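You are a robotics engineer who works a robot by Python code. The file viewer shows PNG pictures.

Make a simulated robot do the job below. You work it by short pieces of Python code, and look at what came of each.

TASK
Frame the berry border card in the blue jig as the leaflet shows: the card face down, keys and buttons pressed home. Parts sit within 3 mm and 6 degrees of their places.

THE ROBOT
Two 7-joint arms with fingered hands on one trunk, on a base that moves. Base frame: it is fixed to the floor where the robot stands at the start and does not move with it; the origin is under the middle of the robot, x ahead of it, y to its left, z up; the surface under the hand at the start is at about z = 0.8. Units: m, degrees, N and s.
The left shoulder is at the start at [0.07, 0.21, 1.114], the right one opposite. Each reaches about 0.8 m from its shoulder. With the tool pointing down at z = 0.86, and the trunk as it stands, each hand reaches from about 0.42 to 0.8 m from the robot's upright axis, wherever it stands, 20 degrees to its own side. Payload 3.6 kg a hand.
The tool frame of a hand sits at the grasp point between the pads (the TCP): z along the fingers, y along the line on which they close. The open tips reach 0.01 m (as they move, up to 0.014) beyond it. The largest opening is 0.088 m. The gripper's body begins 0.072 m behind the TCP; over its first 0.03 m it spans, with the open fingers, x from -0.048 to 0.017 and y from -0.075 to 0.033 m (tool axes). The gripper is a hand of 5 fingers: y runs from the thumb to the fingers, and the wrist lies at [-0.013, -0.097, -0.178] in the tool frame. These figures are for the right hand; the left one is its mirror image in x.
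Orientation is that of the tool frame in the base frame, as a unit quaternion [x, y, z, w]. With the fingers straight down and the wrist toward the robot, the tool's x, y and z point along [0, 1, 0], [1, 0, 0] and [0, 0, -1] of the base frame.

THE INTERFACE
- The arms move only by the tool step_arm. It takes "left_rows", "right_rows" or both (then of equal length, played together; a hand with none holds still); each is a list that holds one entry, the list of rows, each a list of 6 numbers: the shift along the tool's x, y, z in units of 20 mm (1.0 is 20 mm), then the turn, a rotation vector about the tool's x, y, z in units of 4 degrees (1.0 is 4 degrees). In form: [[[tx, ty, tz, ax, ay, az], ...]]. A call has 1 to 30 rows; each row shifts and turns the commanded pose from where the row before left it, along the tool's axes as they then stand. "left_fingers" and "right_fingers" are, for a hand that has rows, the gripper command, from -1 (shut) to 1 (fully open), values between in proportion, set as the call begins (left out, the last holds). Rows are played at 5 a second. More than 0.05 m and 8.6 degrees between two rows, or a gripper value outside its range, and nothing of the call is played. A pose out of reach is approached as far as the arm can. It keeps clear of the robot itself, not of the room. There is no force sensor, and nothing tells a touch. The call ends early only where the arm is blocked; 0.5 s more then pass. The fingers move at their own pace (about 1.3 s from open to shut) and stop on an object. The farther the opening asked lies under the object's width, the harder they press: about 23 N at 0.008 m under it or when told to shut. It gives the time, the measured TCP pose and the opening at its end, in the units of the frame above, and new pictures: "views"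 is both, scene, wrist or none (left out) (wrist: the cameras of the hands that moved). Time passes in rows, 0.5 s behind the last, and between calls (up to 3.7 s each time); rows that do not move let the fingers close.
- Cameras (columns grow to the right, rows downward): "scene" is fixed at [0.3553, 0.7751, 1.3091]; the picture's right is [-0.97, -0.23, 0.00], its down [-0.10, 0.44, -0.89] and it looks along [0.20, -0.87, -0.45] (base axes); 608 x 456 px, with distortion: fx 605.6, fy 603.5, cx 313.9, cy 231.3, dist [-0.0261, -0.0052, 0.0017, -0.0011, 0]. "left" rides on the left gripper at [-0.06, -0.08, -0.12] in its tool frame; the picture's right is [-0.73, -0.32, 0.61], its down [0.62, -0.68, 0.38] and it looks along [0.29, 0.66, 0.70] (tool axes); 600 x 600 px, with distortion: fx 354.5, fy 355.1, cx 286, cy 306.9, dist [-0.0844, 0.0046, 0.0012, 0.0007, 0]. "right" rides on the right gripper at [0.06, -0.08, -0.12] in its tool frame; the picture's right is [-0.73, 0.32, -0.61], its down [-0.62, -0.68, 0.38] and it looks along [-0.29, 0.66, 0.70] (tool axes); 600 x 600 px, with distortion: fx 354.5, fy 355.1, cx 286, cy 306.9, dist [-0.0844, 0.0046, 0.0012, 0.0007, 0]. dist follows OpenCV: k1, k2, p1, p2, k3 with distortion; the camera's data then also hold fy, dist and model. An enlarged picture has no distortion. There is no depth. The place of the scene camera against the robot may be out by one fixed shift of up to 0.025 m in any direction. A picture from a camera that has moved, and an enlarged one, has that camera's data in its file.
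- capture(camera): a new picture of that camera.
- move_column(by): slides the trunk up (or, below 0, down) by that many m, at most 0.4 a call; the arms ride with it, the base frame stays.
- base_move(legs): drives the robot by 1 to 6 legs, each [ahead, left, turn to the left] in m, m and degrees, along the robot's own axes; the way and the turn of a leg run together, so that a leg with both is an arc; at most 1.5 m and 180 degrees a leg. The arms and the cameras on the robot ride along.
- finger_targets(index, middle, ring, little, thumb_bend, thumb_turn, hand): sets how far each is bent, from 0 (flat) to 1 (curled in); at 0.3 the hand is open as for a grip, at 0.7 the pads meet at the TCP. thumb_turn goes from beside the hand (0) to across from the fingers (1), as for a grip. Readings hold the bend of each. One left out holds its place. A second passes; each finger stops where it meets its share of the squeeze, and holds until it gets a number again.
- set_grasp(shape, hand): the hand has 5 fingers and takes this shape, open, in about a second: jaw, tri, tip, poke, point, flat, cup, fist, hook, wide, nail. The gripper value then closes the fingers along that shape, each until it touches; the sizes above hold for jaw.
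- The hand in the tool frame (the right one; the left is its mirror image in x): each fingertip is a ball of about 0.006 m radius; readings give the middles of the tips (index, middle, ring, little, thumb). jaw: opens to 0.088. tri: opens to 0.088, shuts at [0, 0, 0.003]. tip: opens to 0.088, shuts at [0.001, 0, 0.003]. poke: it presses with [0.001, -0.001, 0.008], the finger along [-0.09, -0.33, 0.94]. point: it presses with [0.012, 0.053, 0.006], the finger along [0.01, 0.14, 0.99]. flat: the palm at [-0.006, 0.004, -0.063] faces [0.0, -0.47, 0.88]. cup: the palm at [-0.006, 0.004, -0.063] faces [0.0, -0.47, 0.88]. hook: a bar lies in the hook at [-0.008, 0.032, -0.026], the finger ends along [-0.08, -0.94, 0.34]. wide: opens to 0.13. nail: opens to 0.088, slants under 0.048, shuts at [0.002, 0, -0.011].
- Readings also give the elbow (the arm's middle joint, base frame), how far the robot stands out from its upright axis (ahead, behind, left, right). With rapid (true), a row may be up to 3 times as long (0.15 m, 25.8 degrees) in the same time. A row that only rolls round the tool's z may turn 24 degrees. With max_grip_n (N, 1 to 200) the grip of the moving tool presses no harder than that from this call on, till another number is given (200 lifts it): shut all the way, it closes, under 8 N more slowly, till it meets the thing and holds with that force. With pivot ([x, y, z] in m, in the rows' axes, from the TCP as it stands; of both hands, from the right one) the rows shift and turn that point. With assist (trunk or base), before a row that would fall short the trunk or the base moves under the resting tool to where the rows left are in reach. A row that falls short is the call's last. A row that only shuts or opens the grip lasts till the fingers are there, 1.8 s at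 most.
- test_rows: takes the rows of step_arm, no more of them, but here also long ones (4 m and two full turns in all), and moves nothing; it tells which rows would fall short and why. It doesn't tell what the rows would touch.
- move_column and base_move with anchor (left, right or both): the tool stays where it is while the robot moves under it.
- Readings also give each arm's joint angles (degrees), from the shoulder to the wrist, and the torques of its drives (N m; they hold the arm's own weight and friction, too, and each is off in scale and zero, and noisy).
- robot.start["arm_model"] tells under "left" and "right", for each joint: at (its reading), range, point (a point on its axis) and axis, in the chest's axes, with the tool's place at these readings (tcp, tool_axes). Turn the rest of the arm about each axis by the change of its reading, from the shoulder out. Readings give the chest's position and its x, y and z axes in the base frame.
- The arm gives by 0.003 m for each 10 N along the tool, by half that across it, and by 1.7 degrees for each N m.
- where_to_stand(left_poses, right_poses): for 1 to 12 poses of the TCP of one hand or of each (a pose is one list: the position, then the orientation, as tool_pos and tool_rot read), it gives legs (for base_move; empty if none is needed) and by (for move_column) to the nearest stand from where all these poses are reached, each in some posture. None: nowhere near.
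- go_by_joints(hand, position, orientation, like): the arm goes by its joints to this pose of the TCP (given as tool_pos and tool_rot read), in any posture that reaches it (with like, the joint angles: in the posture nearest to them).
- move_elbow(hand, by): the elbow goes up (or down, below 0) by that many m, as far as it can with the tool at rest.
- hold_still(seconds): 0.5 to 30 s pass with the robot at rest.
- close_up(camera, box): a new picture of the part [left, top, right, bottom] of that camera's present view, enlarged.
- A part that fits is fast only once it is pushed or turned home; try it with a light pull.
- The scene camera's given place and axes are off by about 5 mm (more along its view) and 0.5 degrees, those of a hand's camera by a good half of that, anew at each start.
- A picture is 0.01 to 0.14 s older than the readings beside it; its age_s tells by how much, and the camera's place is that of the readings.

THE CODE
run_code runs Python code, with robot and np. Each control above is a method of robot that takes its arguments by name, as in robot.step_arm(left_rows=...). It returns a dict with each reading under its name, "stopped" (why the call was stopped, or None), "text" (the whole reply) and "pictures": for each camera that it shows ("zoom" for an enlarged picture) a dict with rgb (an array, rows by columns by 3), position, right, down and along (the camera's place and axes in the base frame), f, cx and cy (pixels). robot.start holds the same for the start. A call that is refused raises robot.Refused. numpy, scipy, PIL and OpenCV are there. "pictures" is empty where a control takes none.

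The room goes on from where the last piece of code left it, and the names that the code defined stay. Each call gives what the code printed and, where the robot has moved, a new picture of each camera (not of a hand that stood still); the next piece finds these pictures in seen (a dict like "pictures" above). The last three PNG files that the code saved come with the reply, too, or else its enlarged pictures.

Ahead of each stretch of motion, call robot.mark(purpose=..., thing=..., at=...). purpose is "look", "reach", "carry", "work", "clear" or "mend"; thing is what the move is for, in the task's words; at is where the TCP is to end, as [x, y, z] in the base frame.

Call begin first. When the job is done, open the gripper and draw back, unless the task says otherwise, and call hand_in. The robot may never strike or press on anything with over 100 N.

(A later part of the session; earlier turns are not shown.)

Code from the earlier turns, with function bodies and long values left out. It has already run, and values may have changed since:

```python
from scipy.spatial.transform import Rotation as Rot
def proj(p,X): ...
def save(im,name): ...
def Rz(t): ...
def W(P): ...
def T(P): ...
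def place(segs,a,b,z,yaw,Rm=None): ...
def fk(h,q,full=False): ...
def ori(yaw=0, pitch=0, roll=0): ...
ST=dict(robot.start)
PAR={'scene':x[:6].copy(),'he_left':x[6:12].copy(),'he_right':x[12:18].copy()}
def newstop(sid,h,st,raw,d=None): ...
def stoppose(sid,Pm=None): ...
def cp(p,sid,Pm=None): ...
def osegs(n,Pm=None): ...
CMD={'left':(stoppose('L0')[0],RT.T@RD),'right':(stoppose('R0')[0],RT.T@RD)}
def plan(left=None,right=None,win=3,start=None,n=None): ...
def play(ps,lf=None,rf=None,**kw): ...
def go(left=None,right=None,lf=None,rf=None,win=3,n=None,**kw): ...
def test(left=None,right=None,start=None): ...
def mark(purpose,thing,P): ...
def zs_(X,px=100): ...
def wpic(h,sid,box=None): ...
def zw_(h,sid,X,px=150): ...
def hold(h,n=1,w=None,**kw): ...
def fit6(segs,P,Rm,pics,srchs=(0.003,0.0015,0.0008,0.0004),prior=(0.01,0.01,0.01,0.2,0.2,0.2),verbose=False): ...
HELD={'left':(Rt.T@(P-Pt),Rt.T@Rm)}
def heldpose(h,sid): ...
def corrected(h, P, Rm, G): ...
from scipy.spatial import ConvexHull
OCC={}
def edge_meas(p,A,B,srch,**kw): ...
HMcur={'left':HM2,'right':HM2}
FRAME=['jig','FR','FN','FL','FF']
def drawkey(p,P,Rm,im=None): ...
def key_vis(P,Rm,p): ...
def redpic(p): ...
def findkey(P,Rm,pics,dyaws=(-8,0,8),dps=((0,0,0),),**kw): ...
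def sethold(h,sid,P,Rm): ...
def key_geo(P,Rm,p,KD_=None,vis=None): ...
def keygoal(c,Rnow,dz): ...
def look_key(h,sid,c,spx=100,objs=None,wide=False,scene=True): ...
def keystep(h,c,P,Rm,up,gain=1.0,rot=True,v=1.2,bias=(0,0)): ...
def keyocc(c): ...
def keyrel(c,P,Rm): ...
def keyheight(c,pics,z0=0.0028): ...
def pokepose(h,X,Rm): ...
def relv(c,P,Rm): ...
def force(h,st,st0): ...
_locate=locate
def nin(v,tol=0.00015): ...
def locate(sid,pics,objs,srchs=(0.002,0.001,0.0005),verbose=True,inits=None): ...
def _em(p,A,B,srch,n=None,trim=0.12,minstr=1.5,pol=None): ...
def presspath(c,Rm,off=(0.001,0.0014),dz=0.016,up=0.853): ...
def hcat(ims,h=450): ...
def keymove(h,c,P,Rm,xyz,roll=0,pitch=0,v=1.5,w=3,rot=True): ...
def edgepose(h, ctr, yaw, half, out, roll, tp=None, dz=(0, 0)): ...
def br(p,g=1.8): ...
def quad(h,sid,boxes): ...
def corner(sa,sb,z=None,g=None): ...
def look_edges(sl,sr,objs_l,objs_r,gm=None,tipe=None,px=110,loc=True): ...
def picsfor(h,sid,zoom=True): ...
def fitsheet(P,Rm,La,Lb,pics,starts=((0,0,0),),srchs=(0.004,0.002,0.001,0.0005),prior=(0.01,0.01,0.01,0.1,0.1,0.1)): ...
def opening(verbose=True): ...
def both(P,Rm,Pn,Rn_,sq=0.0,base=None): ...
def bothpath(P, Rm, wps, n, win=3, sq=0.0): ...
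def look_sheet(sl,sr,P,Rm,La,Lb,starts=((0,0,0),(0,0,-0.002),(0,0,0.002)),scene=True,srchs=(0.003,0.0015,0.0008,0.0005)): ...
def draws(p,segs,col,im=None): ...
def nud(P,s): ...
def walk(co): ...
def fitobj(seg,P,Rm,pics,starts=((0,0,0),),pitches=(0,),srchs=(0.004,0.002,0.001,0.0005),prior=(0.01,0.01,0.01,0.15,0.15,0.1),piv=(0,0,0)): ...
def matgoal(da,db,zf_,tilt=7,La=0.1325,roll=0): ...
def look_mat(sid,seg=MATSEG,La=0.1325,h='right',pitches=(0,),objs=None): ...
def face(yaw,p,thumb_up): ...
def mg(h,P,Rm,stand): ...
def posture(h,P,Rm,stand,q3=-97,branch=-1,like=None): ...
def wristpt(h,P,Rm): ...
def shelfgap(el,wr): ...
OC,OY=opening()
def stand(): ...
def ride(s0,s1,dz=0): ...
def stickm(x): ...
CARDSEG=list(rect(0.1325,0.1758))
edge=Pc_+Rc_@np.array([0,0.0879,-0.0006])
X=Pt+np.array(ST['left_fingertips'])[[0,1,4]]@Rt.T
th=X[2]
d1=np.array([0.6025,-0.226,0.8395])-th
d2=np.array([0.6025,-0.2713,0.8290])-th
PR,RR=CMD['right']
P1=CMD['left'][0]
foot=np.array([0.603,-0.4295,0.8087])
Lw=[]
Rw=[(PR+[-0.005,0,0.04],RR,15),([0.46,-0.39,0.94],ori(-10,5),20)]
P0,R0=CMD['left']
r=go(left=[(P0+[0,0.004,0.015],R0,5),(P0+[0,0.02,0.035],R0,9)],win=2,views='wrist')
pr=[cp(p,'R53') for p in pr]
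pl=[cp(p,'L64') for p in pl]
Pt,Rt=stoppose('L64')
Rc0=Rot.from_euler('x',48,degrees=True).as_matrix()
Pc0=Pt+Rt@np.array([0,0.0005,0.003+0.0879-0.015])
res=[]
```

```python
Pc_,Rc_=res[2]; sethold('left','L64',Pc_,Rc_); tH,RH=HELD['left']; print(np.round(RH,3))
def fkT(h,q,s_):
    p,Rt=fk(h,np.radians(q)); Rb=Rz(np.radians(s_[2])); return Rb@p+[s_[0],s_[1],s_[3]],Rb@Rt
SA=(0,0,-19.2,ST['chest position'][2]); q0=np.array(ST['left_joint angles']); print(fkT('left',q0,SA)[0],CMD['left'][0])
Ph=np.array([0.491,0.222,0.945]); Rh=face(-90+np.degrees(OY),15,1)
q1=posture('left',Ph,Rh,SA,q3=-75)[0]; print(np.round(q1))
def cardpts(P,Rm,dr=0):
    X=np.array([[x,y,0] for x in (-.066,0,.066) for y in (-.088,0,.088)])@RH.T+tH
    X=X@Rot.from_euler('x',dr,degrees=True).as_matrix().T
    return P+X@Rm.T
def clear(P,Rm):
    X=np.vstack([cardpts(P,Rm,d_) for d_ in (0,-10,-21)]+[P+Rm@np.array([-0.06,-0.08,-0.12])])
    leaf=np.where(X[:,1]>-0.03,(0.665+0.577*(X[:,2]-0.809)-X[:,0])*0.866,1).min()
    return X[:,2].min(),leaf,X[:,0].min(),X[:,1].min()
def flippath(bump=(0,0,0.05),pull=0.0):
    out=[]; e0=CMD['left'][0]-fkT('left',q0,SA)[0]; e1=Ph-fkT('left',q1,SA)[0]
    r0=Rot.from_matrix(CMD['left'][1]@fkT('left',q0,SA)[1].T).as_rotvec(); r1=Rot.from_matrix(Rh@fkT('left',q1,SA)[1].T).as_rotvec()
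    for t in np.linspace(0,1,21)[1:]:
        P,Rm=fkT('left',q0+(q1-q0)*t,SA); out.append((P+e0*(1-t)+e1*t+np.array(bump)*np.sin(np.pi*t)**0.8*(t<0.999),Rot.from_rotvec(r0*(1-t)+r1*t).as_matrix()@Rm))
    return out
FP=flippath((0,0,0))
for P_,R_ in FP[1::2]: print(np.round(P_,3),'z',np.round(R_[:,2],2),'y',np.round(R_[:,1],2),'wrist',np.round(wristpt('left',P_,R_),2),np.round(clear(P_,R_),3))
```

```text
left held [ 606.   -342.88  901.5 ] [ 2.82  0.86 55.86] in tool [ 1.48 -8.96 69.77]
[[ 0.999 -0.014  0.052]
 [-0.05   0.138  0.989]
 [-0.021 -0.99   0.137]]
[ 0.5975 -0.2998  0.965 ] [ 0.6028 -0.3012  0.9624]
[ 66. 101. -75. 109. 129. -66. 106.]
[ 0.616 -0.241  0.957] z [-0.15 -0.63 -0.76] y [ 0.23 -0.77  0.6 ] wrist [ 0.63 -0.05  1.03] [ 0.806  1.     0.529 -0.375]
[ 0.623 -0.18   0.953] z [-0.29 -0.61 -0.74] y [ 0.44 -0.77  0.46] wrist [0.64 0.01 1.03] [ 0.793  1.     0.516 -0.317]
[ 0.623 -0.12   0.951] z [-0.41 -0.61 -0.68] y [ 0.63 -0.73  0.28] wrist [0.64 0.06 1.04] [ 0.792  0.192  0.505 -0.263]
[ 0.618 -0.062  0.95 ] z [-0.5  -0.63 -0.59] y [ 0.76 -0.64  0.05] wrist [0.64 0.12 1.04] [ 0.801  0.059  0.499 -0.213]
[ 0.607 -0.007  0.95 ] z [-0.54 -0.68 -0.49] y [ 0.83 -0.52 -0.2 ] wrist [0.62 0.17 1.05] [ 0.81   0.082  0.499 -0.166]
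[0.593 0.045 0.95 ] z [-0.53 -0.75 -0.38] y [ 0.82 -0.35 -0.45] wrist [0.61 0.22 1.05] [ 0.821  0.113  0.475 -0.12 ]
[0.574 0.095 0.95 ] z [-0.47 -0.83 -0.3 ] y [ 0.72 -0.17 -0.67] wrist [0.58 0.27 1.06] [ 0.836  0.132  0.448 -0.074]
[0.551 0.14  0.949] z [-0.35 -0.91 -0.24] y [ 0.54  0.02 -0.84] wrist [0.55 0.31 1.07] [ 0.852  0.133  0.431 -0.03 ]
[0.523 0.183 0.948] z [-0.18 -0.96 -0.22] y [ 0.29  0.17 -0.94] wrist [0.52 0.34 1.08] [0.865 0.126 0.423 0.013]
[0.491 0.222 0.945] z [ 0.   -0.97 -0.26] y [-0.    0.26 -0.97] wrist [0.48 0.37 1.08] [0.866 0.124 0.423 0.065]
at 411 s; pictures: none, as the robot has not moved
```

```python
FP=flippath((0,0,0)); ts=np.linspace(0,1,21)[1:]
FP=[(P_+[0,0,0.105*np.sin(np.pi*t**0.62)*(t<0.999)+0.015*t],R_) for (P_,R_),t in zip(FP,ts)]
print([round(clear(*x)[0],3) for x in FP]); print([round(clear(*x)[1],2) for x in FP])
Lw=[(P_,R_,30,7.3) for P_,R_ in FP]
ps=plan(left=Lw,win=3); print(len(ps['left'])); rr=test(left=Lw)
assert 'every row is in reach' in rr['text']
mark('carry','card',FP[-1][0])
r=play(ps,views='both',max_grip_n=14); print(T(ST['left_elbow']),ST['left_fingertips'])
newstop('L65','left',ST,r['pictures']['left']); save(zs_(OC+[0,0,0.06],260)['rgb'],'a.png')
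```

```text
[np.float64(0.867), np.float64(0.88), np.float64(0.887), np.float64(0.892), np.float64(0.897), np.float64(0.901), np.float64(0.905), np.float64(0.91), np.float64(0.912), np.float64(0.911), np.float64(0.91), np.float64(0.909), np.float64(0.908), np.float64(0.908), np.float64(0.907), np.float64(0.905), np.float64(0.903), np.float64(0.899), np.float64(0.894), np.float64(0.881)]
[np.float64(1.0), np.float64(1.0), np.float64(1.0), np.float64(1.0), np.float64(1.0), np.float64(0.25), np.float64(0.25), np.float64(0.11), np.float64(0.12), np.float64(0.13), np.float64(0.14), np.float64(0.16), np.float64(0.17), np.float64(0.17), np.float64(0.16), np.float64(0.16), np.float64(0.15), np.float64(0.14), np.float64(0.14), np.float64(0.13)]
29
every row is in reach
left fingertips at the last pose, as now bent (base frame): [[0.543, 0.043, 0.952], [0.529, 0.048, 0.952], [0.533, 0.102, 0.976], [0.525, 0.109, 0.977], [0.536, 0.045, 0.961]]
left cmd [491. 222. 960.] d [ 0.1 -0.5 -3.6] dr [-0.21 -0.23 -0.25] w 0.0 q [ 87 102 -90 110 125 -71 110]
[0.205  0.4787 1.1134] [[-0.0072, 0.0039, 0.0019], [0.0083, 0.0051, 0.0025], [0.0211, -0.0043, -0.0551], [0.0308, -0.0039, -0.0587], [0.0011, -0.0042, 0.0018]]
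at 419 s; pictures: scene, left, a.png
```

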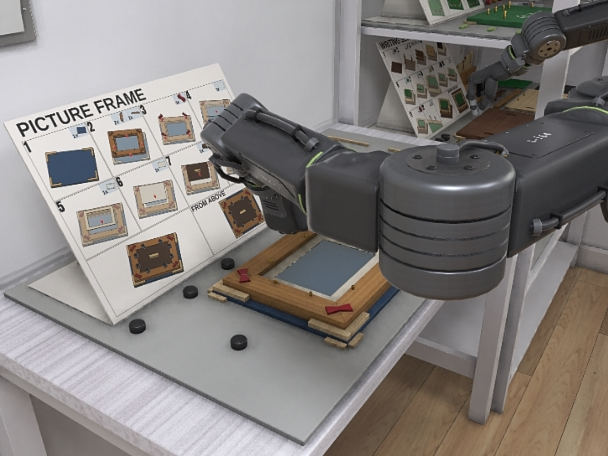

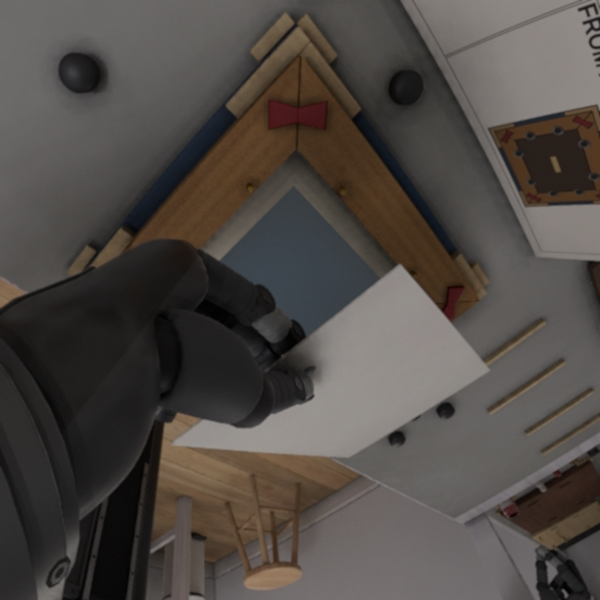

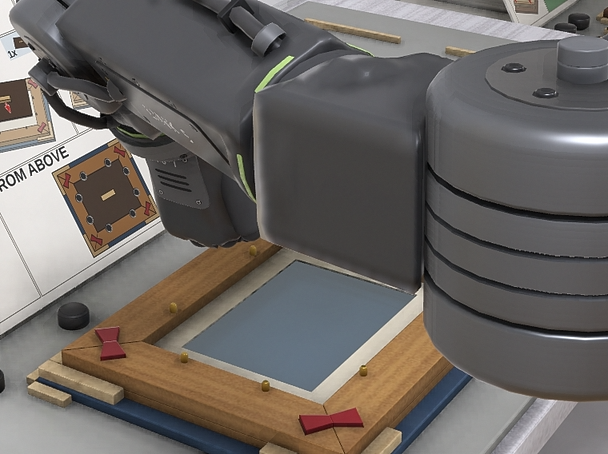

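```python
Rho=ori(50,15); Pw=np.array([0.485,0.005,0.895])
Rw=[([0.47,-0.2,0.93],ori(18,10),35),(Pw,Rho,30)]
rr=test(right=Rw+[([0.491,0.105,0.87],Rho),([0.491,0.105,0.838],Rho)])
assert 'every row is in reach' in rr['text']
mark('reach','card',Pw)
r=go(right=Rw,views='wrist'); newstop('R54','right',ST,r['pictures']['right'])
HM_shutL=np.array([(600,330),(480,265),(410,237),(375,245),(300,285),(262,335),(262,400),(300,410),(330,432),(425,425),(455,490),(505,540),(510,600),(600,600)],np.float32).reshape(-1,1,2)
HMcur['left']=HM_shutL
def look_card(sl,sr,rolls=(0,),relocR=True,srchs=(0.004,0.002,0.001,0.0005),P0=None):
    P,Rm=P0 or heldpose('left',sl)
    def occ(P,Rm,e=0.002): OCC['held']=[ConvexHull(np.array([[x,y,z] for x in (-.066-e,.066+e) for y in (-.088-e,.088+e) for z in (0.002,-0.002)])@Rm.T+P).equations]
    occ(P,Rm,0.006)
    pl=quad('left',sl,[[200,0,500,300],[260,220,540,500]])+[wpic('left',sl)]; locate(sl,pl,FRAME)
    pr=quad('right',sr,[[0,80,330,410],[0,270,330,600]])+[wpic('right',sr)]
    if relocR: locate(sr,pr,FRAME)
    OCC.pop('held'); pl=[cp(p,sl) for p in pl]; pr=[cp(p,sr) for p in pr]
    P,Rm=P0 or heldpose('left',sl); Pt=stoppose(sl)[0]; best=[]
    for dx in rolls:
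        R1=Rot.from_euler('x',dx,degrees=True).as_matrix(); Pn,Rn_=fit6(CARDSEG,Pt+R1@(P-Pt),R1@Rm,pl+pr,srchs=srchs,prior=(0.01,0.01,0.01,0.15,0.1,0.1))
        sg=place(CARDSEG,*Pn,0,Rm=Rn_); s_=sum(np.exp(-(((proj(p,W(A+(B-A)*t))[0]-u)@nr)*mpp/0.00025)**2/2) for p in pl+pr for A,B in sg for t,u,nr,mpp in edge_meas(p,A,B,0.0006)); best.append((s_,Pn,Rn_))
    _,P,Rm=max(best,key=lambda x:x[0]); print([int(x[0]) for x in best]); sethold('left',sl,P,Rm)
    X=(np.array([[x*0.06625,y*0.0879,0] for x,y in ((1,1),(1,-1),(-1,1),(-1,-1))])@Rm.T+P-OC)@Rz(OY); X=X[np.lexsort((X[:,0]>0,X[:,1]>0))]
    print('corners NR FR NL FL: gap to walls (a,b), height');print(np.round(np.c_[0.0672-abs(X[:,0]),0.08905-abs(X[:,1]),X[:,2]]*1000,2))
    sg=place(CARDSEG,*P,0,Rm=Rm); fr=sum([osegs(n) for n in FRAME[1:]],[]); ims=[]
    for p,gn in ((pl[-1],1.4),(pr[-1],1.0),(pr[0],1.0)):
        q=dict(p); q['rgb']=br(p,gn); ims.append(draws(q,sg,(255,0,0),draws(q,fr,(0,255,255))))
    save(hcat(ims,600),'a.png'); return P,Rm
Pc_,Rc_=look_card('L65','R54',rolls=(0,4,8,12,16,20),srchs=(0.006,0.003,0.0015,0.0007))
```

```text
every row is in reach
right fingertips at the last pose, as now bent (base frame): [[0.496, -0.056, 0.833], [0.505, -0.069, 0.835], [0.494, -0.09, 0.888], [0.498, -0.1, 0.892], [0.497, -0.064, 0.834]]
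right cmd [485.   5. 895.] d [-1.  -2.3 -1.6] dr [0.11 0.27 0.  ] w 0.0 q [ 101   10 -115  101   53  -20   53]
L65 scores [158, 156, 146, 158] true-cmd [ 0.75 -0.92 -3.78] [-0.24 -0.26 -0.1 ] true-read [ 0.68 -0.44 -0.18]
R54 scores [187, 111, 157, 187] true-cmd [-0.48 -1.68 -1.23] [-0.03  0.25 -0.05] true-read [0.5  0.59 0.37]
[51, 67, 78, 172, 172, 68]
left held [489.62 154.69 932.4 ] [179.34  -4.14 160.25] in tool [ 2.46  6.12 70.26]
corners NR FR NL FL: gap to walls (a,b), height
[[ -3.95  -7.09  72.91]
 [  6.21  -9.29  63.35]
 [  3.1   19.83 132.16]
 [ -0.84  22.03 122.6 ]]
at 423 s; pictures: scene, right, a.png
```

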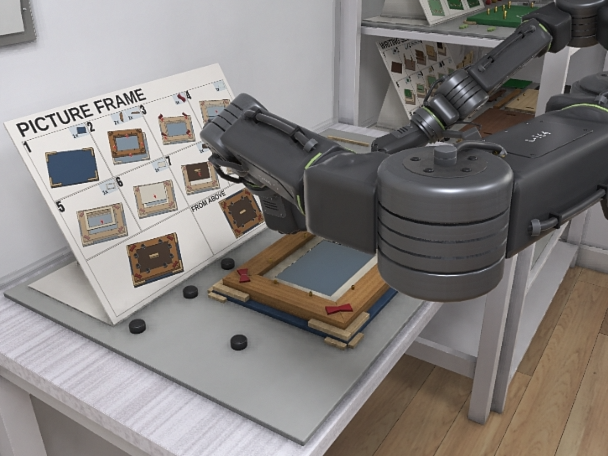

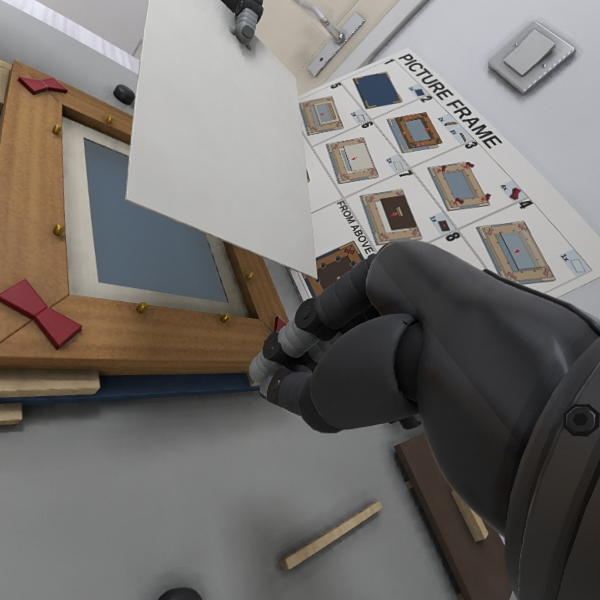

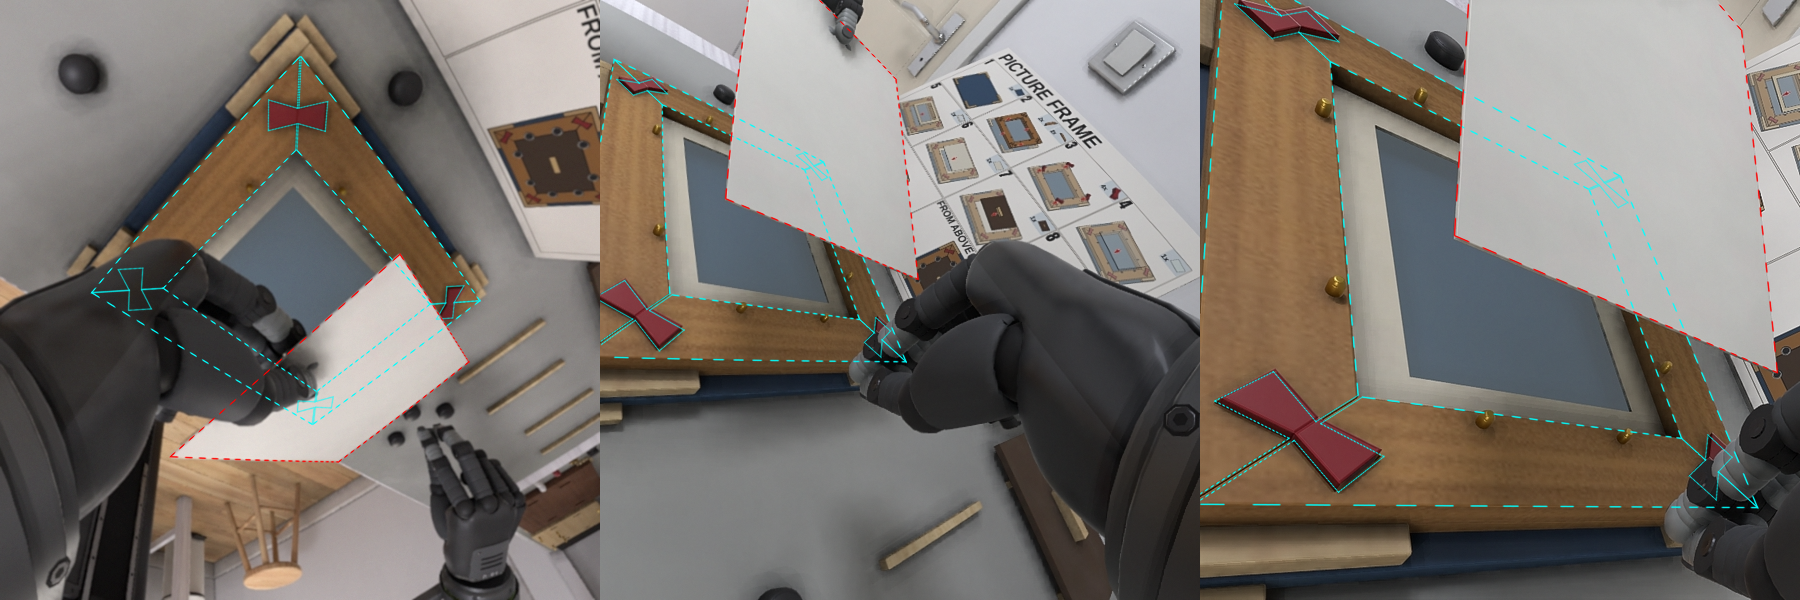

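```python
def cardgoal(da,db,zf_,slope,Rnow):
    Rg_=Rz(OY)@Rot.from_euler('x',slope,degrees=True).as_matrix()
    far=OC+Rz(OY)@np.array([da,-0.08905+db,zf_]); Pg_=far+Rg_@np.array([0,0.0879,0])
    cands=[Rg_@np.diag(d_) for d_ in ((1,1,1),(-1,-1,1),(1,-1,-1),(-1,1,-1))]
    return Pg_,max(cands,key=lambda R_:np.trace(R_.T@Rnow))
Pc,Rc=corrected('left',Pc_,Rc_,cardgoal(0,0.004,0.008,26,Rc_)); print(Pc,np.degrees(np.arcsin(-Rc[2,2])))
Pe,Re=corrected('left',Pc_,Rc_,cardgoal(0,0.0,-0.0076,15,Rc_))
rr=test(left=[(Pc,Rc),(Pe,Rc),(Pe+[0,0.03,0.005],Rc)])
assert 'every row is in reach' in rr['text']
mark('carry','card',Pc)
r=go(left=[(Pc+[0,0,0.006],Rc,10,2.5),(Pc,Rc,3)],win=2,views='wrist'); newstop('L66','left',ST,r['pictures']['left'])
Pc_,Rc_=look_card('L66','R54',rolls=(0,2,-2),relocR=False)
```

```text
[0.4894 0.2271 0.9159] 21.136622851148335
every row is in reach
left fingertips at the last pose, as now bent (base frame): [[0.557, 0.084, 0.868], [0.543, 0.089, 0.868], [0.543, 0.142, 0.895], [0.535, 0.149, 0.896], [0.549, 0.084, 0.876]]
left cmd [489.4 227.1 915.9] d [ 1.  -1.8 -3.8] dr [-0.26 -0.09 -0.21] w 0.0 q [ 88 103 -97 114 115 -63 111]
L66 scores [192, 119, 153, 183] true-cmd [ 0.   -1.55 -3.06] [-0.18 -0.27 -0.27] true-read [-0.97  0.27  0.75]
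[190, 190, 190]
left held [489.75 162.   882.5 ] [179.64   0.94 154.37] in tool [ 2.63  5.43 70.19]
corners NR FR NL FL: gap to walls (a,b), height
[[-0.7   3.3   8.75]
 [ 2.63  1.79 10.93]
 [-0.14 16.29 84.78]
 [ 2.07 17.8  86.96]]
at 424 s; pictures: scene, left, a.png
```

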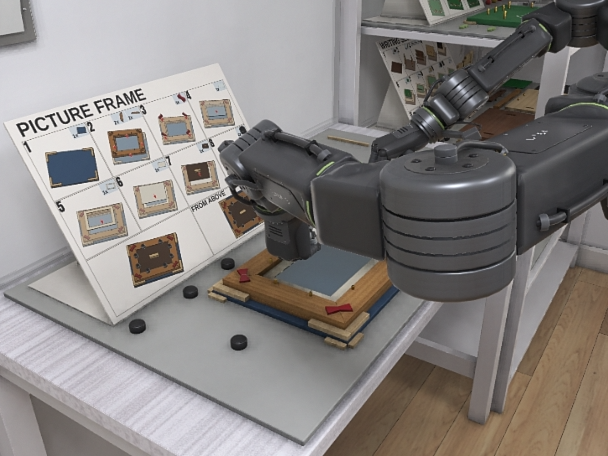

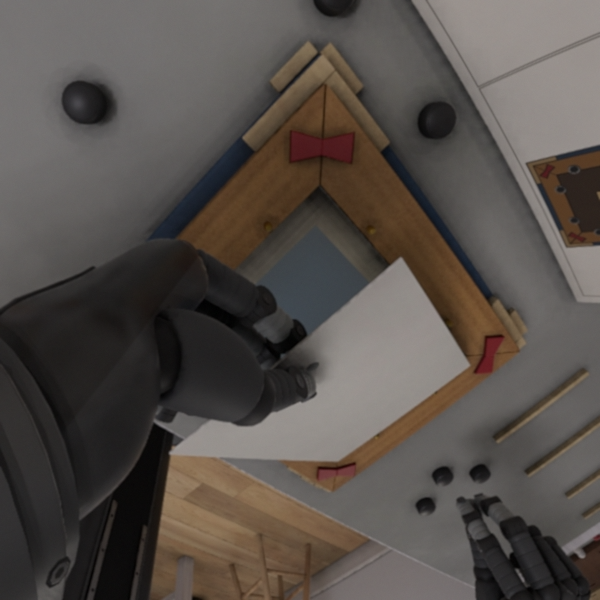

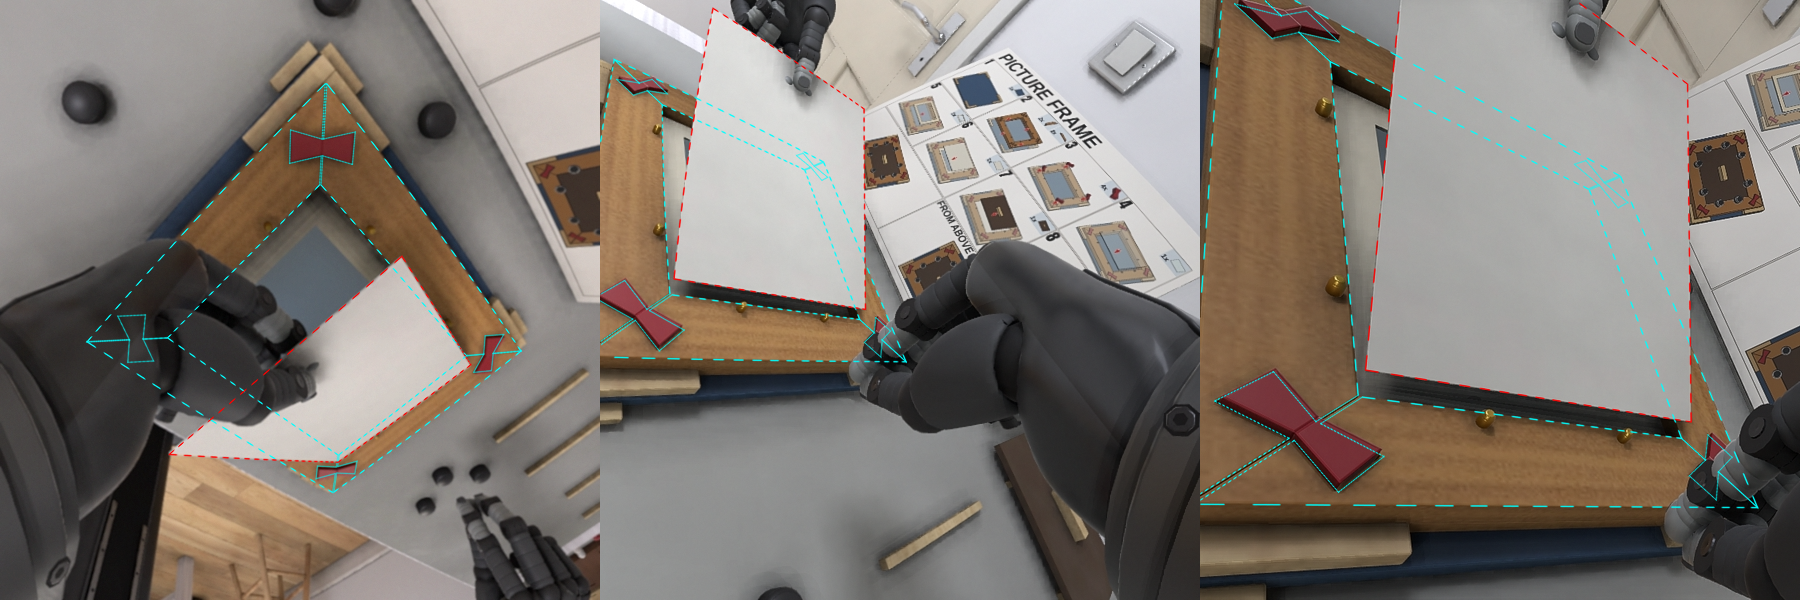

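```python
Pc,Rc=corrected('left',Pc_,Rc_,cardgoal(0,0.003,0.0025,25.6,Rc_))
r=go(left=[(Pc,Rc,2,0.5)],win=1,views='wrist'); newstop('L67','left',ST,r['pictures']['left'])
Pc_,Rc_=look_card('L67','R54',rolls=(0,),relocR=False,srchs=(0.003,0.0015,0.0007))
```

```text
left cmd [490.6 227.6 908.5] d [ 0.2 -0.8 -3.7] dr [-0.15 -0.32 -0.06] w 0.0 q [ 87 102 -97 113 115 -62 111]
L67 scores [205, 208, 163, 206] true-cmd [-0.41 -1.19 -3.22] [-0.06 -0.45 -0.09] true-read [-0.61 -0.4   0.49]
[190]
left held [490.56 162.85 874.92] [-179.45   -0.26  154.41] in tool [ 3.11  5.3  70.18]
corners NR FR NL FL: gap to walls (a,b), height
[[ 0.56  3.08  2.6 ]
 [ 1.34  3.67  2.01]
 [ 0.2  16.46 78.54]
 [ 1.7  15.88 77.95]]
at 426 s; pictures: scene, left, a.png
```

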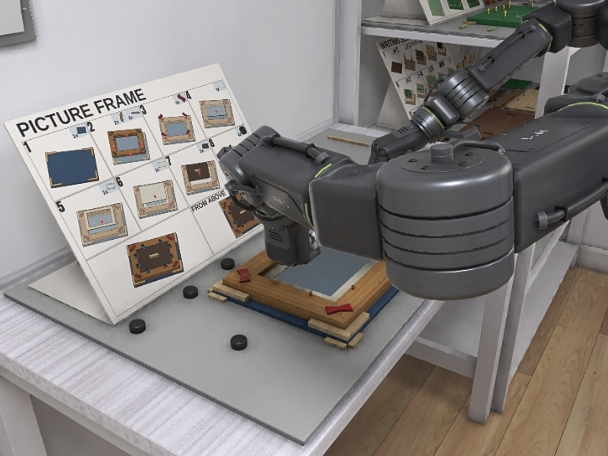

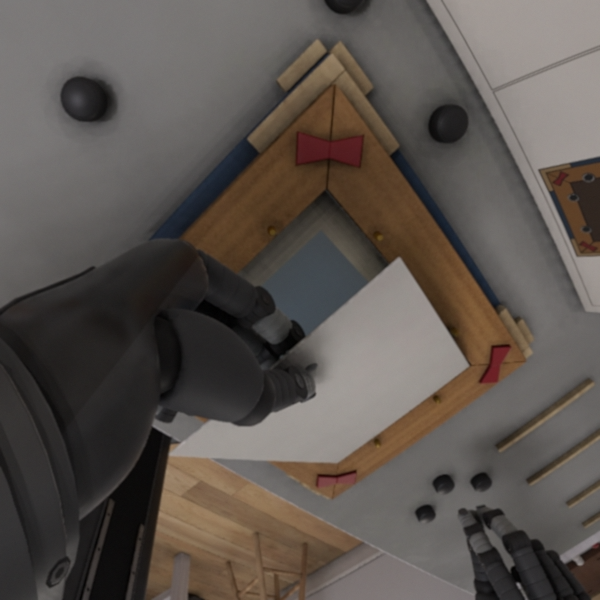

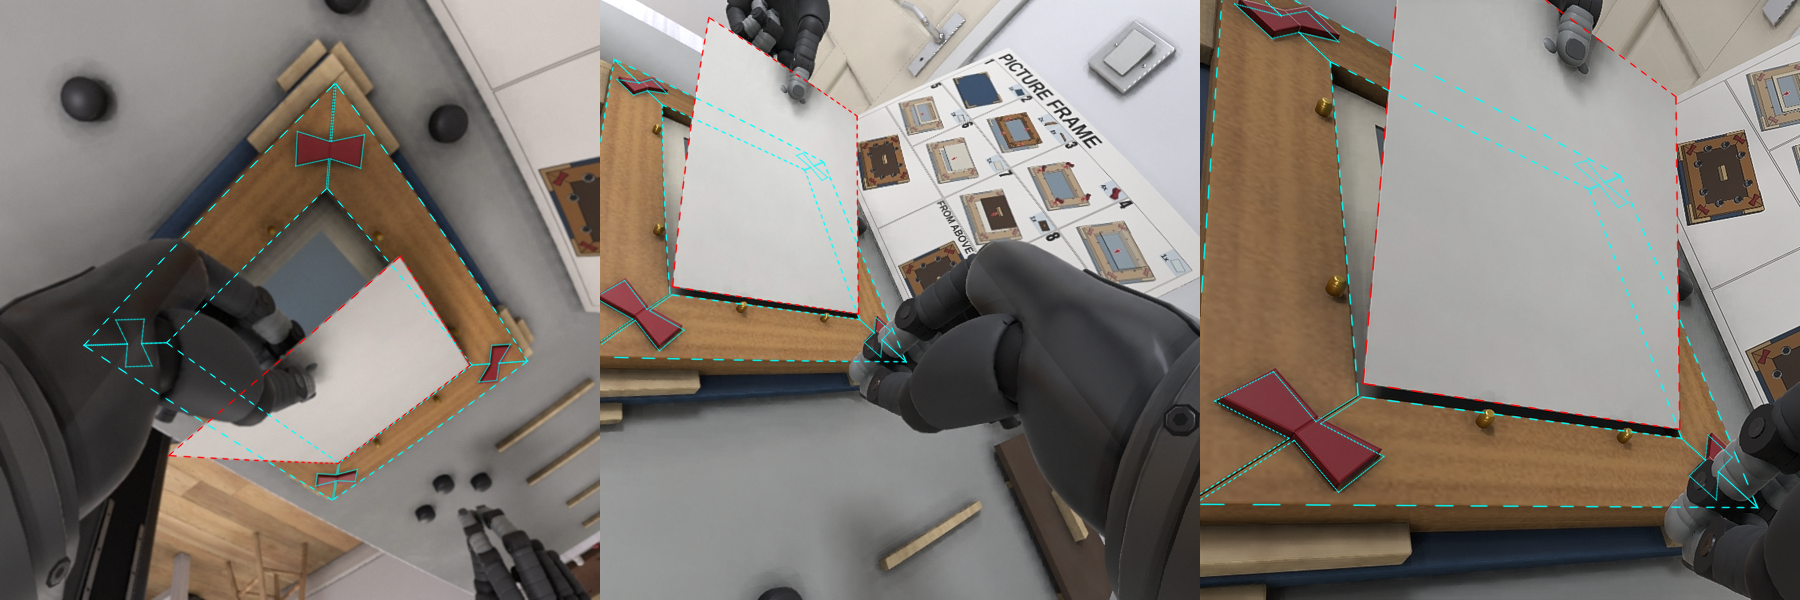

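```python
Rl0=CMD['left'][1]; Lw=[]
for (db,zf_,sl_,dp,v_) in ((0.003,-0.002,25.6,0,2),(0.0008,-0.0072,25.6,0,2),(0.0004,-0.0072,21.5,2,4),(0.0004,-0.0072,17,4,4)):
    Pc,Rc=corrected('left',Pc_,Rc_,cardgoal(0.0001,db,zf_,sl_,Rc_))
    Rn2=Rot.from_euler('x',dp+25.6-sl_,degrees=True).as_matrix()@Rc; Lw.append((Pc,Rn2,v_,2))
print(Lw[-1][0],np.degrees(np.arcsin(-Lw[-1][1][2,2])))
mark('carry','card',Lw[-1][0])
r=go(left=Lw,win=2,views='wrist'); newstop('L68','left',ST,r['pictures']['left'])
Pc_,Rc_=look_card('L68','R54',rolls=(0,),relocR=False,srchs=(0.003,0.0015,0.0007),P0=cardgoal(0,0.0005,-0.007,17,Rc_))
save(zs_(OC+[0,0.1,0.02],110)['rgb'],'b.png')
```

```text
[0.4914 0.2337 0.8767] 25.14275501800615
left cmd [491.4 233.7 876.7] d [-0.1 -0.7 -3.2] dr [-0.36 -0.15  0.16] w 0.0 q [ 84 101 -99 112 110 -59 112]
L68 scores [210, 205, 217, 199] true-cmd [ 0.57 -1.28 -3.94] [-0.13 -0.17  0.14] true-read [ 0.66 -0.6  -0.75]
[175]
left held [491.93 165.1  852.8 ] [-179.92    0.43  163.63] in tool [  2.63 -10.57  69.38]
corners NR FR NL FL: gap to walls (a,b), height
[[ 1.64  0.8  -7.12]
 [ 0.26  0.31 -6.12]
 [ 1.88  8.63 42.42]
 [ 0.02  9.11 43.42]]
at 429 s; pictures: scene, left, a.png, b.png
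```

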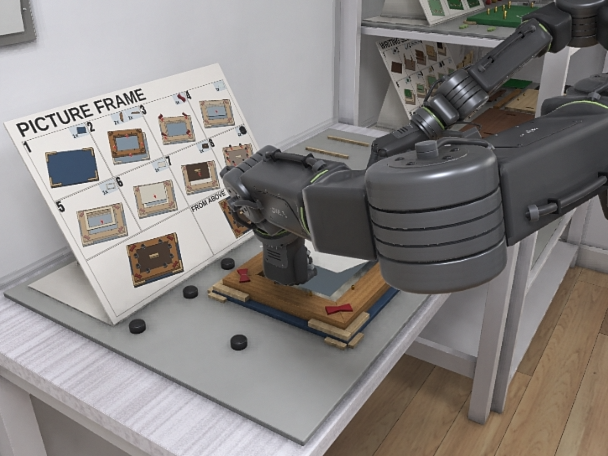

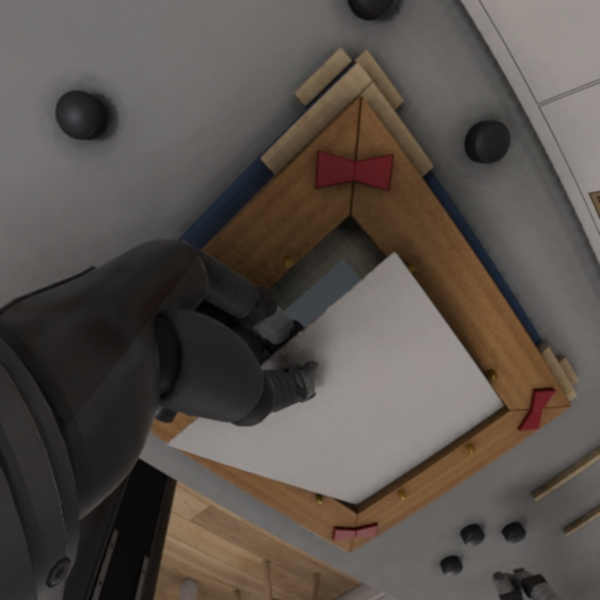

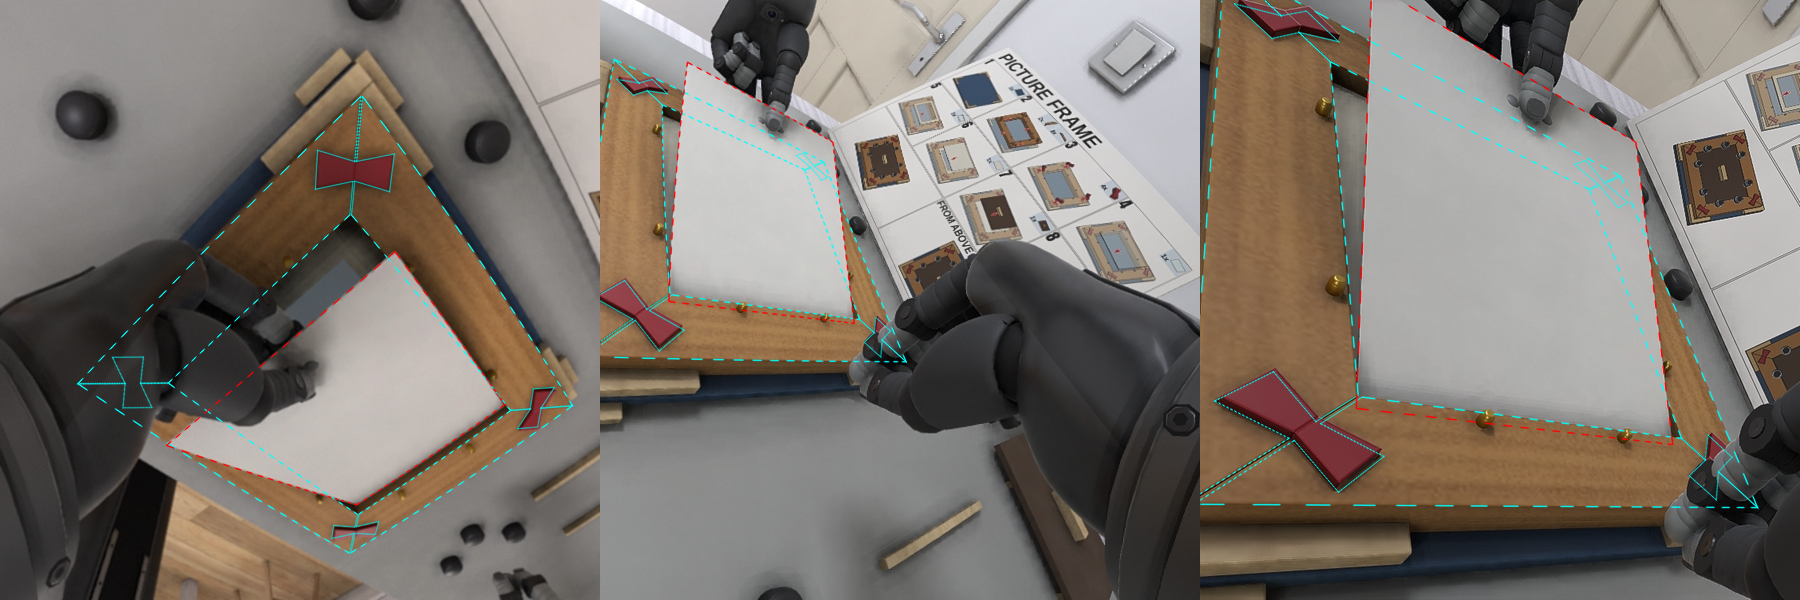

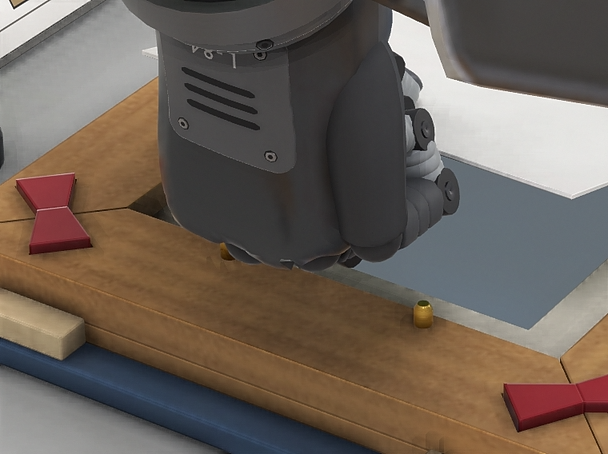

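```python
PL,RL=CMD['left']; PR,RR=CMD['right']
Lw=[(PL+[-0.0008,0.0018,-0.008],RL,1)]
bI=OC[1]-0.08905+0.024; surf=OC[2]-0.0064+0.0235*np.tan(np.radians(13.5)); off=Rho@np.array([0.006,0.002,0.0035])
Pa=np.array([OC[0]-off[0],bI-off[1]+0.0015,surf+0.0092]); print(Pa,off)
Rw=[(Pa+[0,-0.025,0.035],Rho,25),(Pa+[0,0,0.014],Rho,15),(Pa+[0,0,0.005],Rho,5),(Pa,Rho,2)]
mark('work','card',Pa); st0=dict(ST)
r=go(left=Lw,right=Rw,win=2,views='wrist'); newstop('L69','left',ST,r['pictures']['left']); newstop('R55','right',ST,r['pictures']['right'])
print(ST['right_fingertips'])
Pc_,Rc_=look_card('L69','R55',rolls=(0,),srchs=(0.003,0.0015,0.0007),P0=cardgoal(0,0.0005,-0.007,13.5,Rc_))
save(hcat([br(zw_('left','L69',Pa-[0,0,0.008],110),1.4),zs_(OC+[0,0.1,0.02],110)['rgb']],450),'b.png')
```

```text
[0.4939 0.0997 0.8431] [-0.0028  0.006  -0.0029]
left cmd [490.6 235.5 868.7] d [ 0.3 -0.8 -3.5] dr [-0.11 -0.07  0.  ] w 0.0 q [  84  100 -100  112  110  -58  111]
right cmd [493.9  99.7 843.1] d [-0.2 -0.7 -1.3] dr [0.11 0.27 0.  ] w 0.0 q [  80   -3 -101   86   48  -33   41]
[[0.0064, 0.0008, 0.0026], [-0.0083, 0.003, 0.0019], [-0.0212, -0.0027, -0.0551], [-0.0315, -0.0043, -0.0587], [0.0003, -0.0021, 0.0014]]
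L69 scores [211, 209, 209, 214] true-cmd [ 0.24 -1.42 -4.05] [-0.15 -0.11  0.12] true-read [-0.11 -0.61 -0.56]
R55 scores [91, 66, 85, 80] true-cmd [ 0.06 -1.47 -1.13] [ 0.01  0.26 -0.04] true-read [ 0.22 -0.76  0.15]
[191]
left held [491.79 166.06 847.7 ] [-179.28   -0.07  166.54] in tool [  1.4 -13.5  68.8]
corners NR FR NL FL: gap to walls (a,b), height
[[ 2.25 -0.13 -7.34]
 [-0.34  0.86 -7.49]
 [ 1.02  7.26 33.59]
 [ 0.89  6.28 33.44]]
at 431 s; pictures: scene, right, left, a.png, b.png
```

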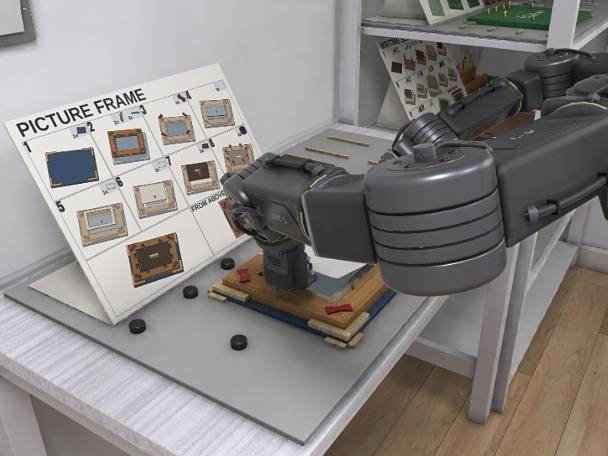

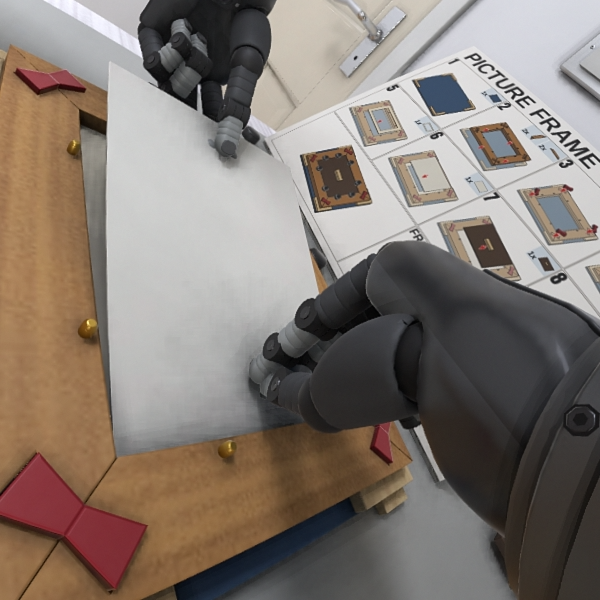

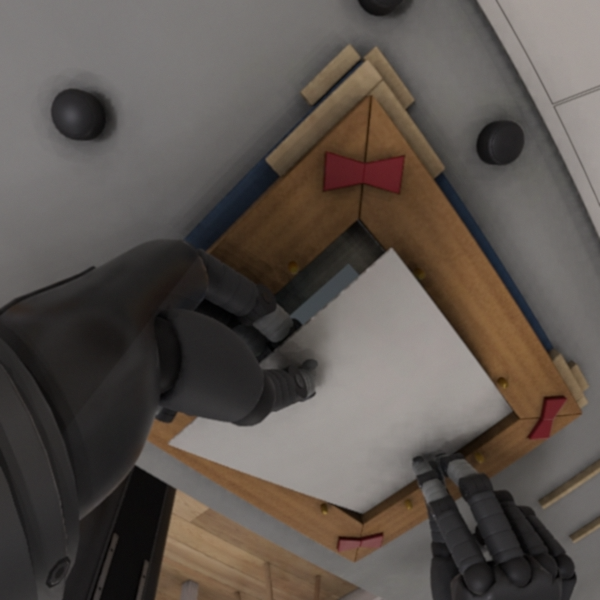

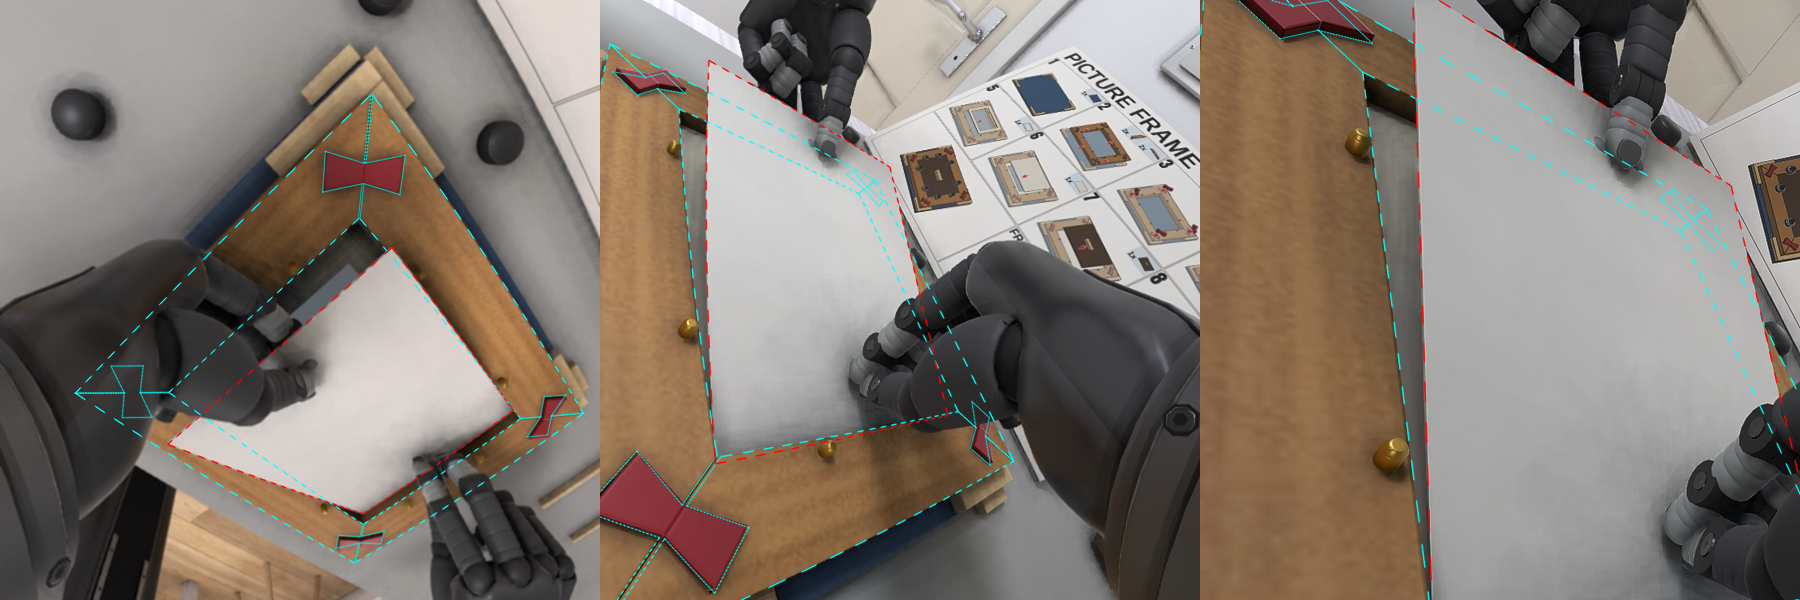

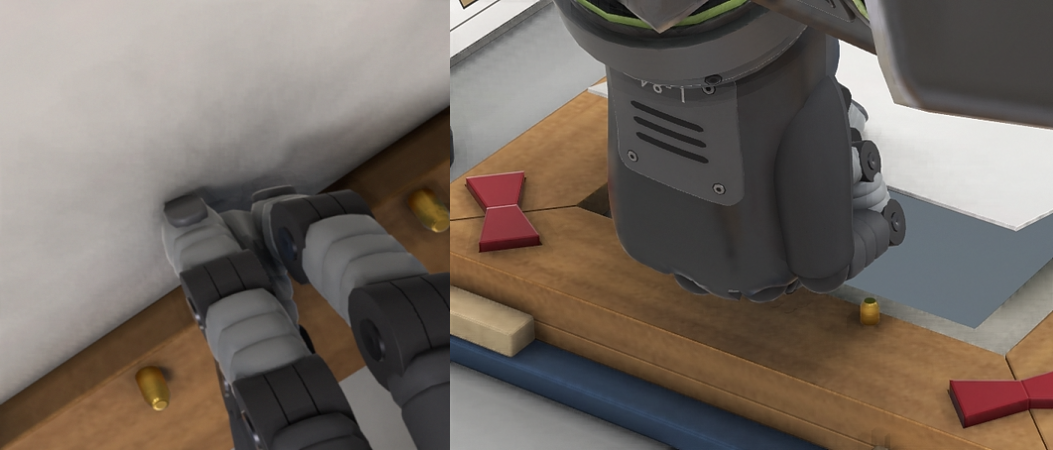

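```python
PL,RL=CMD['left']; PR,RR=CMD['right']; st0=dict(ST)
r=go(right=[(PR+[0,-0.0003,-0.0025],RR,1.3)],win=1); print(force('right',ST,st0)[0])
u_=np.array([0,np.cos(np.radians(13.5)),np.sin(np.radians(13.5))])
mark('clear','card',PL+[0,0,0.003]+u_*0.034)
r=play({'left':[(PL+[0,0,0.0015],RL),(PL+[0,0,0.003],RL)]},lf=0.010)
r=go(left=[(PL+[0,0,0.003]+u_*0.036,RL,4)],win=2,views='both')
newstop('L70','left',ST,r['pictures']['left'])
save(hcat([br(wpic('left','L70',[230,150,600,520]),1.4),zs_(OC+[0,0.04,0.0],170)['rgb']],550),'a.png')
```

```text
right cmd [493.9  99.4 840.6] d [-0.4 -2.3  0.1] dr [ 0.22  0.26 -0.09] w 0.0 q [ 77  -2 -98  86  48 -34  38]
[2.6706 2.7126 4.9257]
left cmd [490.6 235.5 871.7] d [ 0.5 -0.9 -3.2] dr [-0.27 -0.1  -0.01] w 8.9 q [  84  101 -100  113  110  -59  112]
left cmd [490.6 270.5 880.1] d [ 0.5 -2.1 -3.1] dr [-0.11 -0.11  0.16] w 10.8 q [ 84 104 -98 109 113 -63 105]
at 436 s; pictures: scene, right, left, a.png
```

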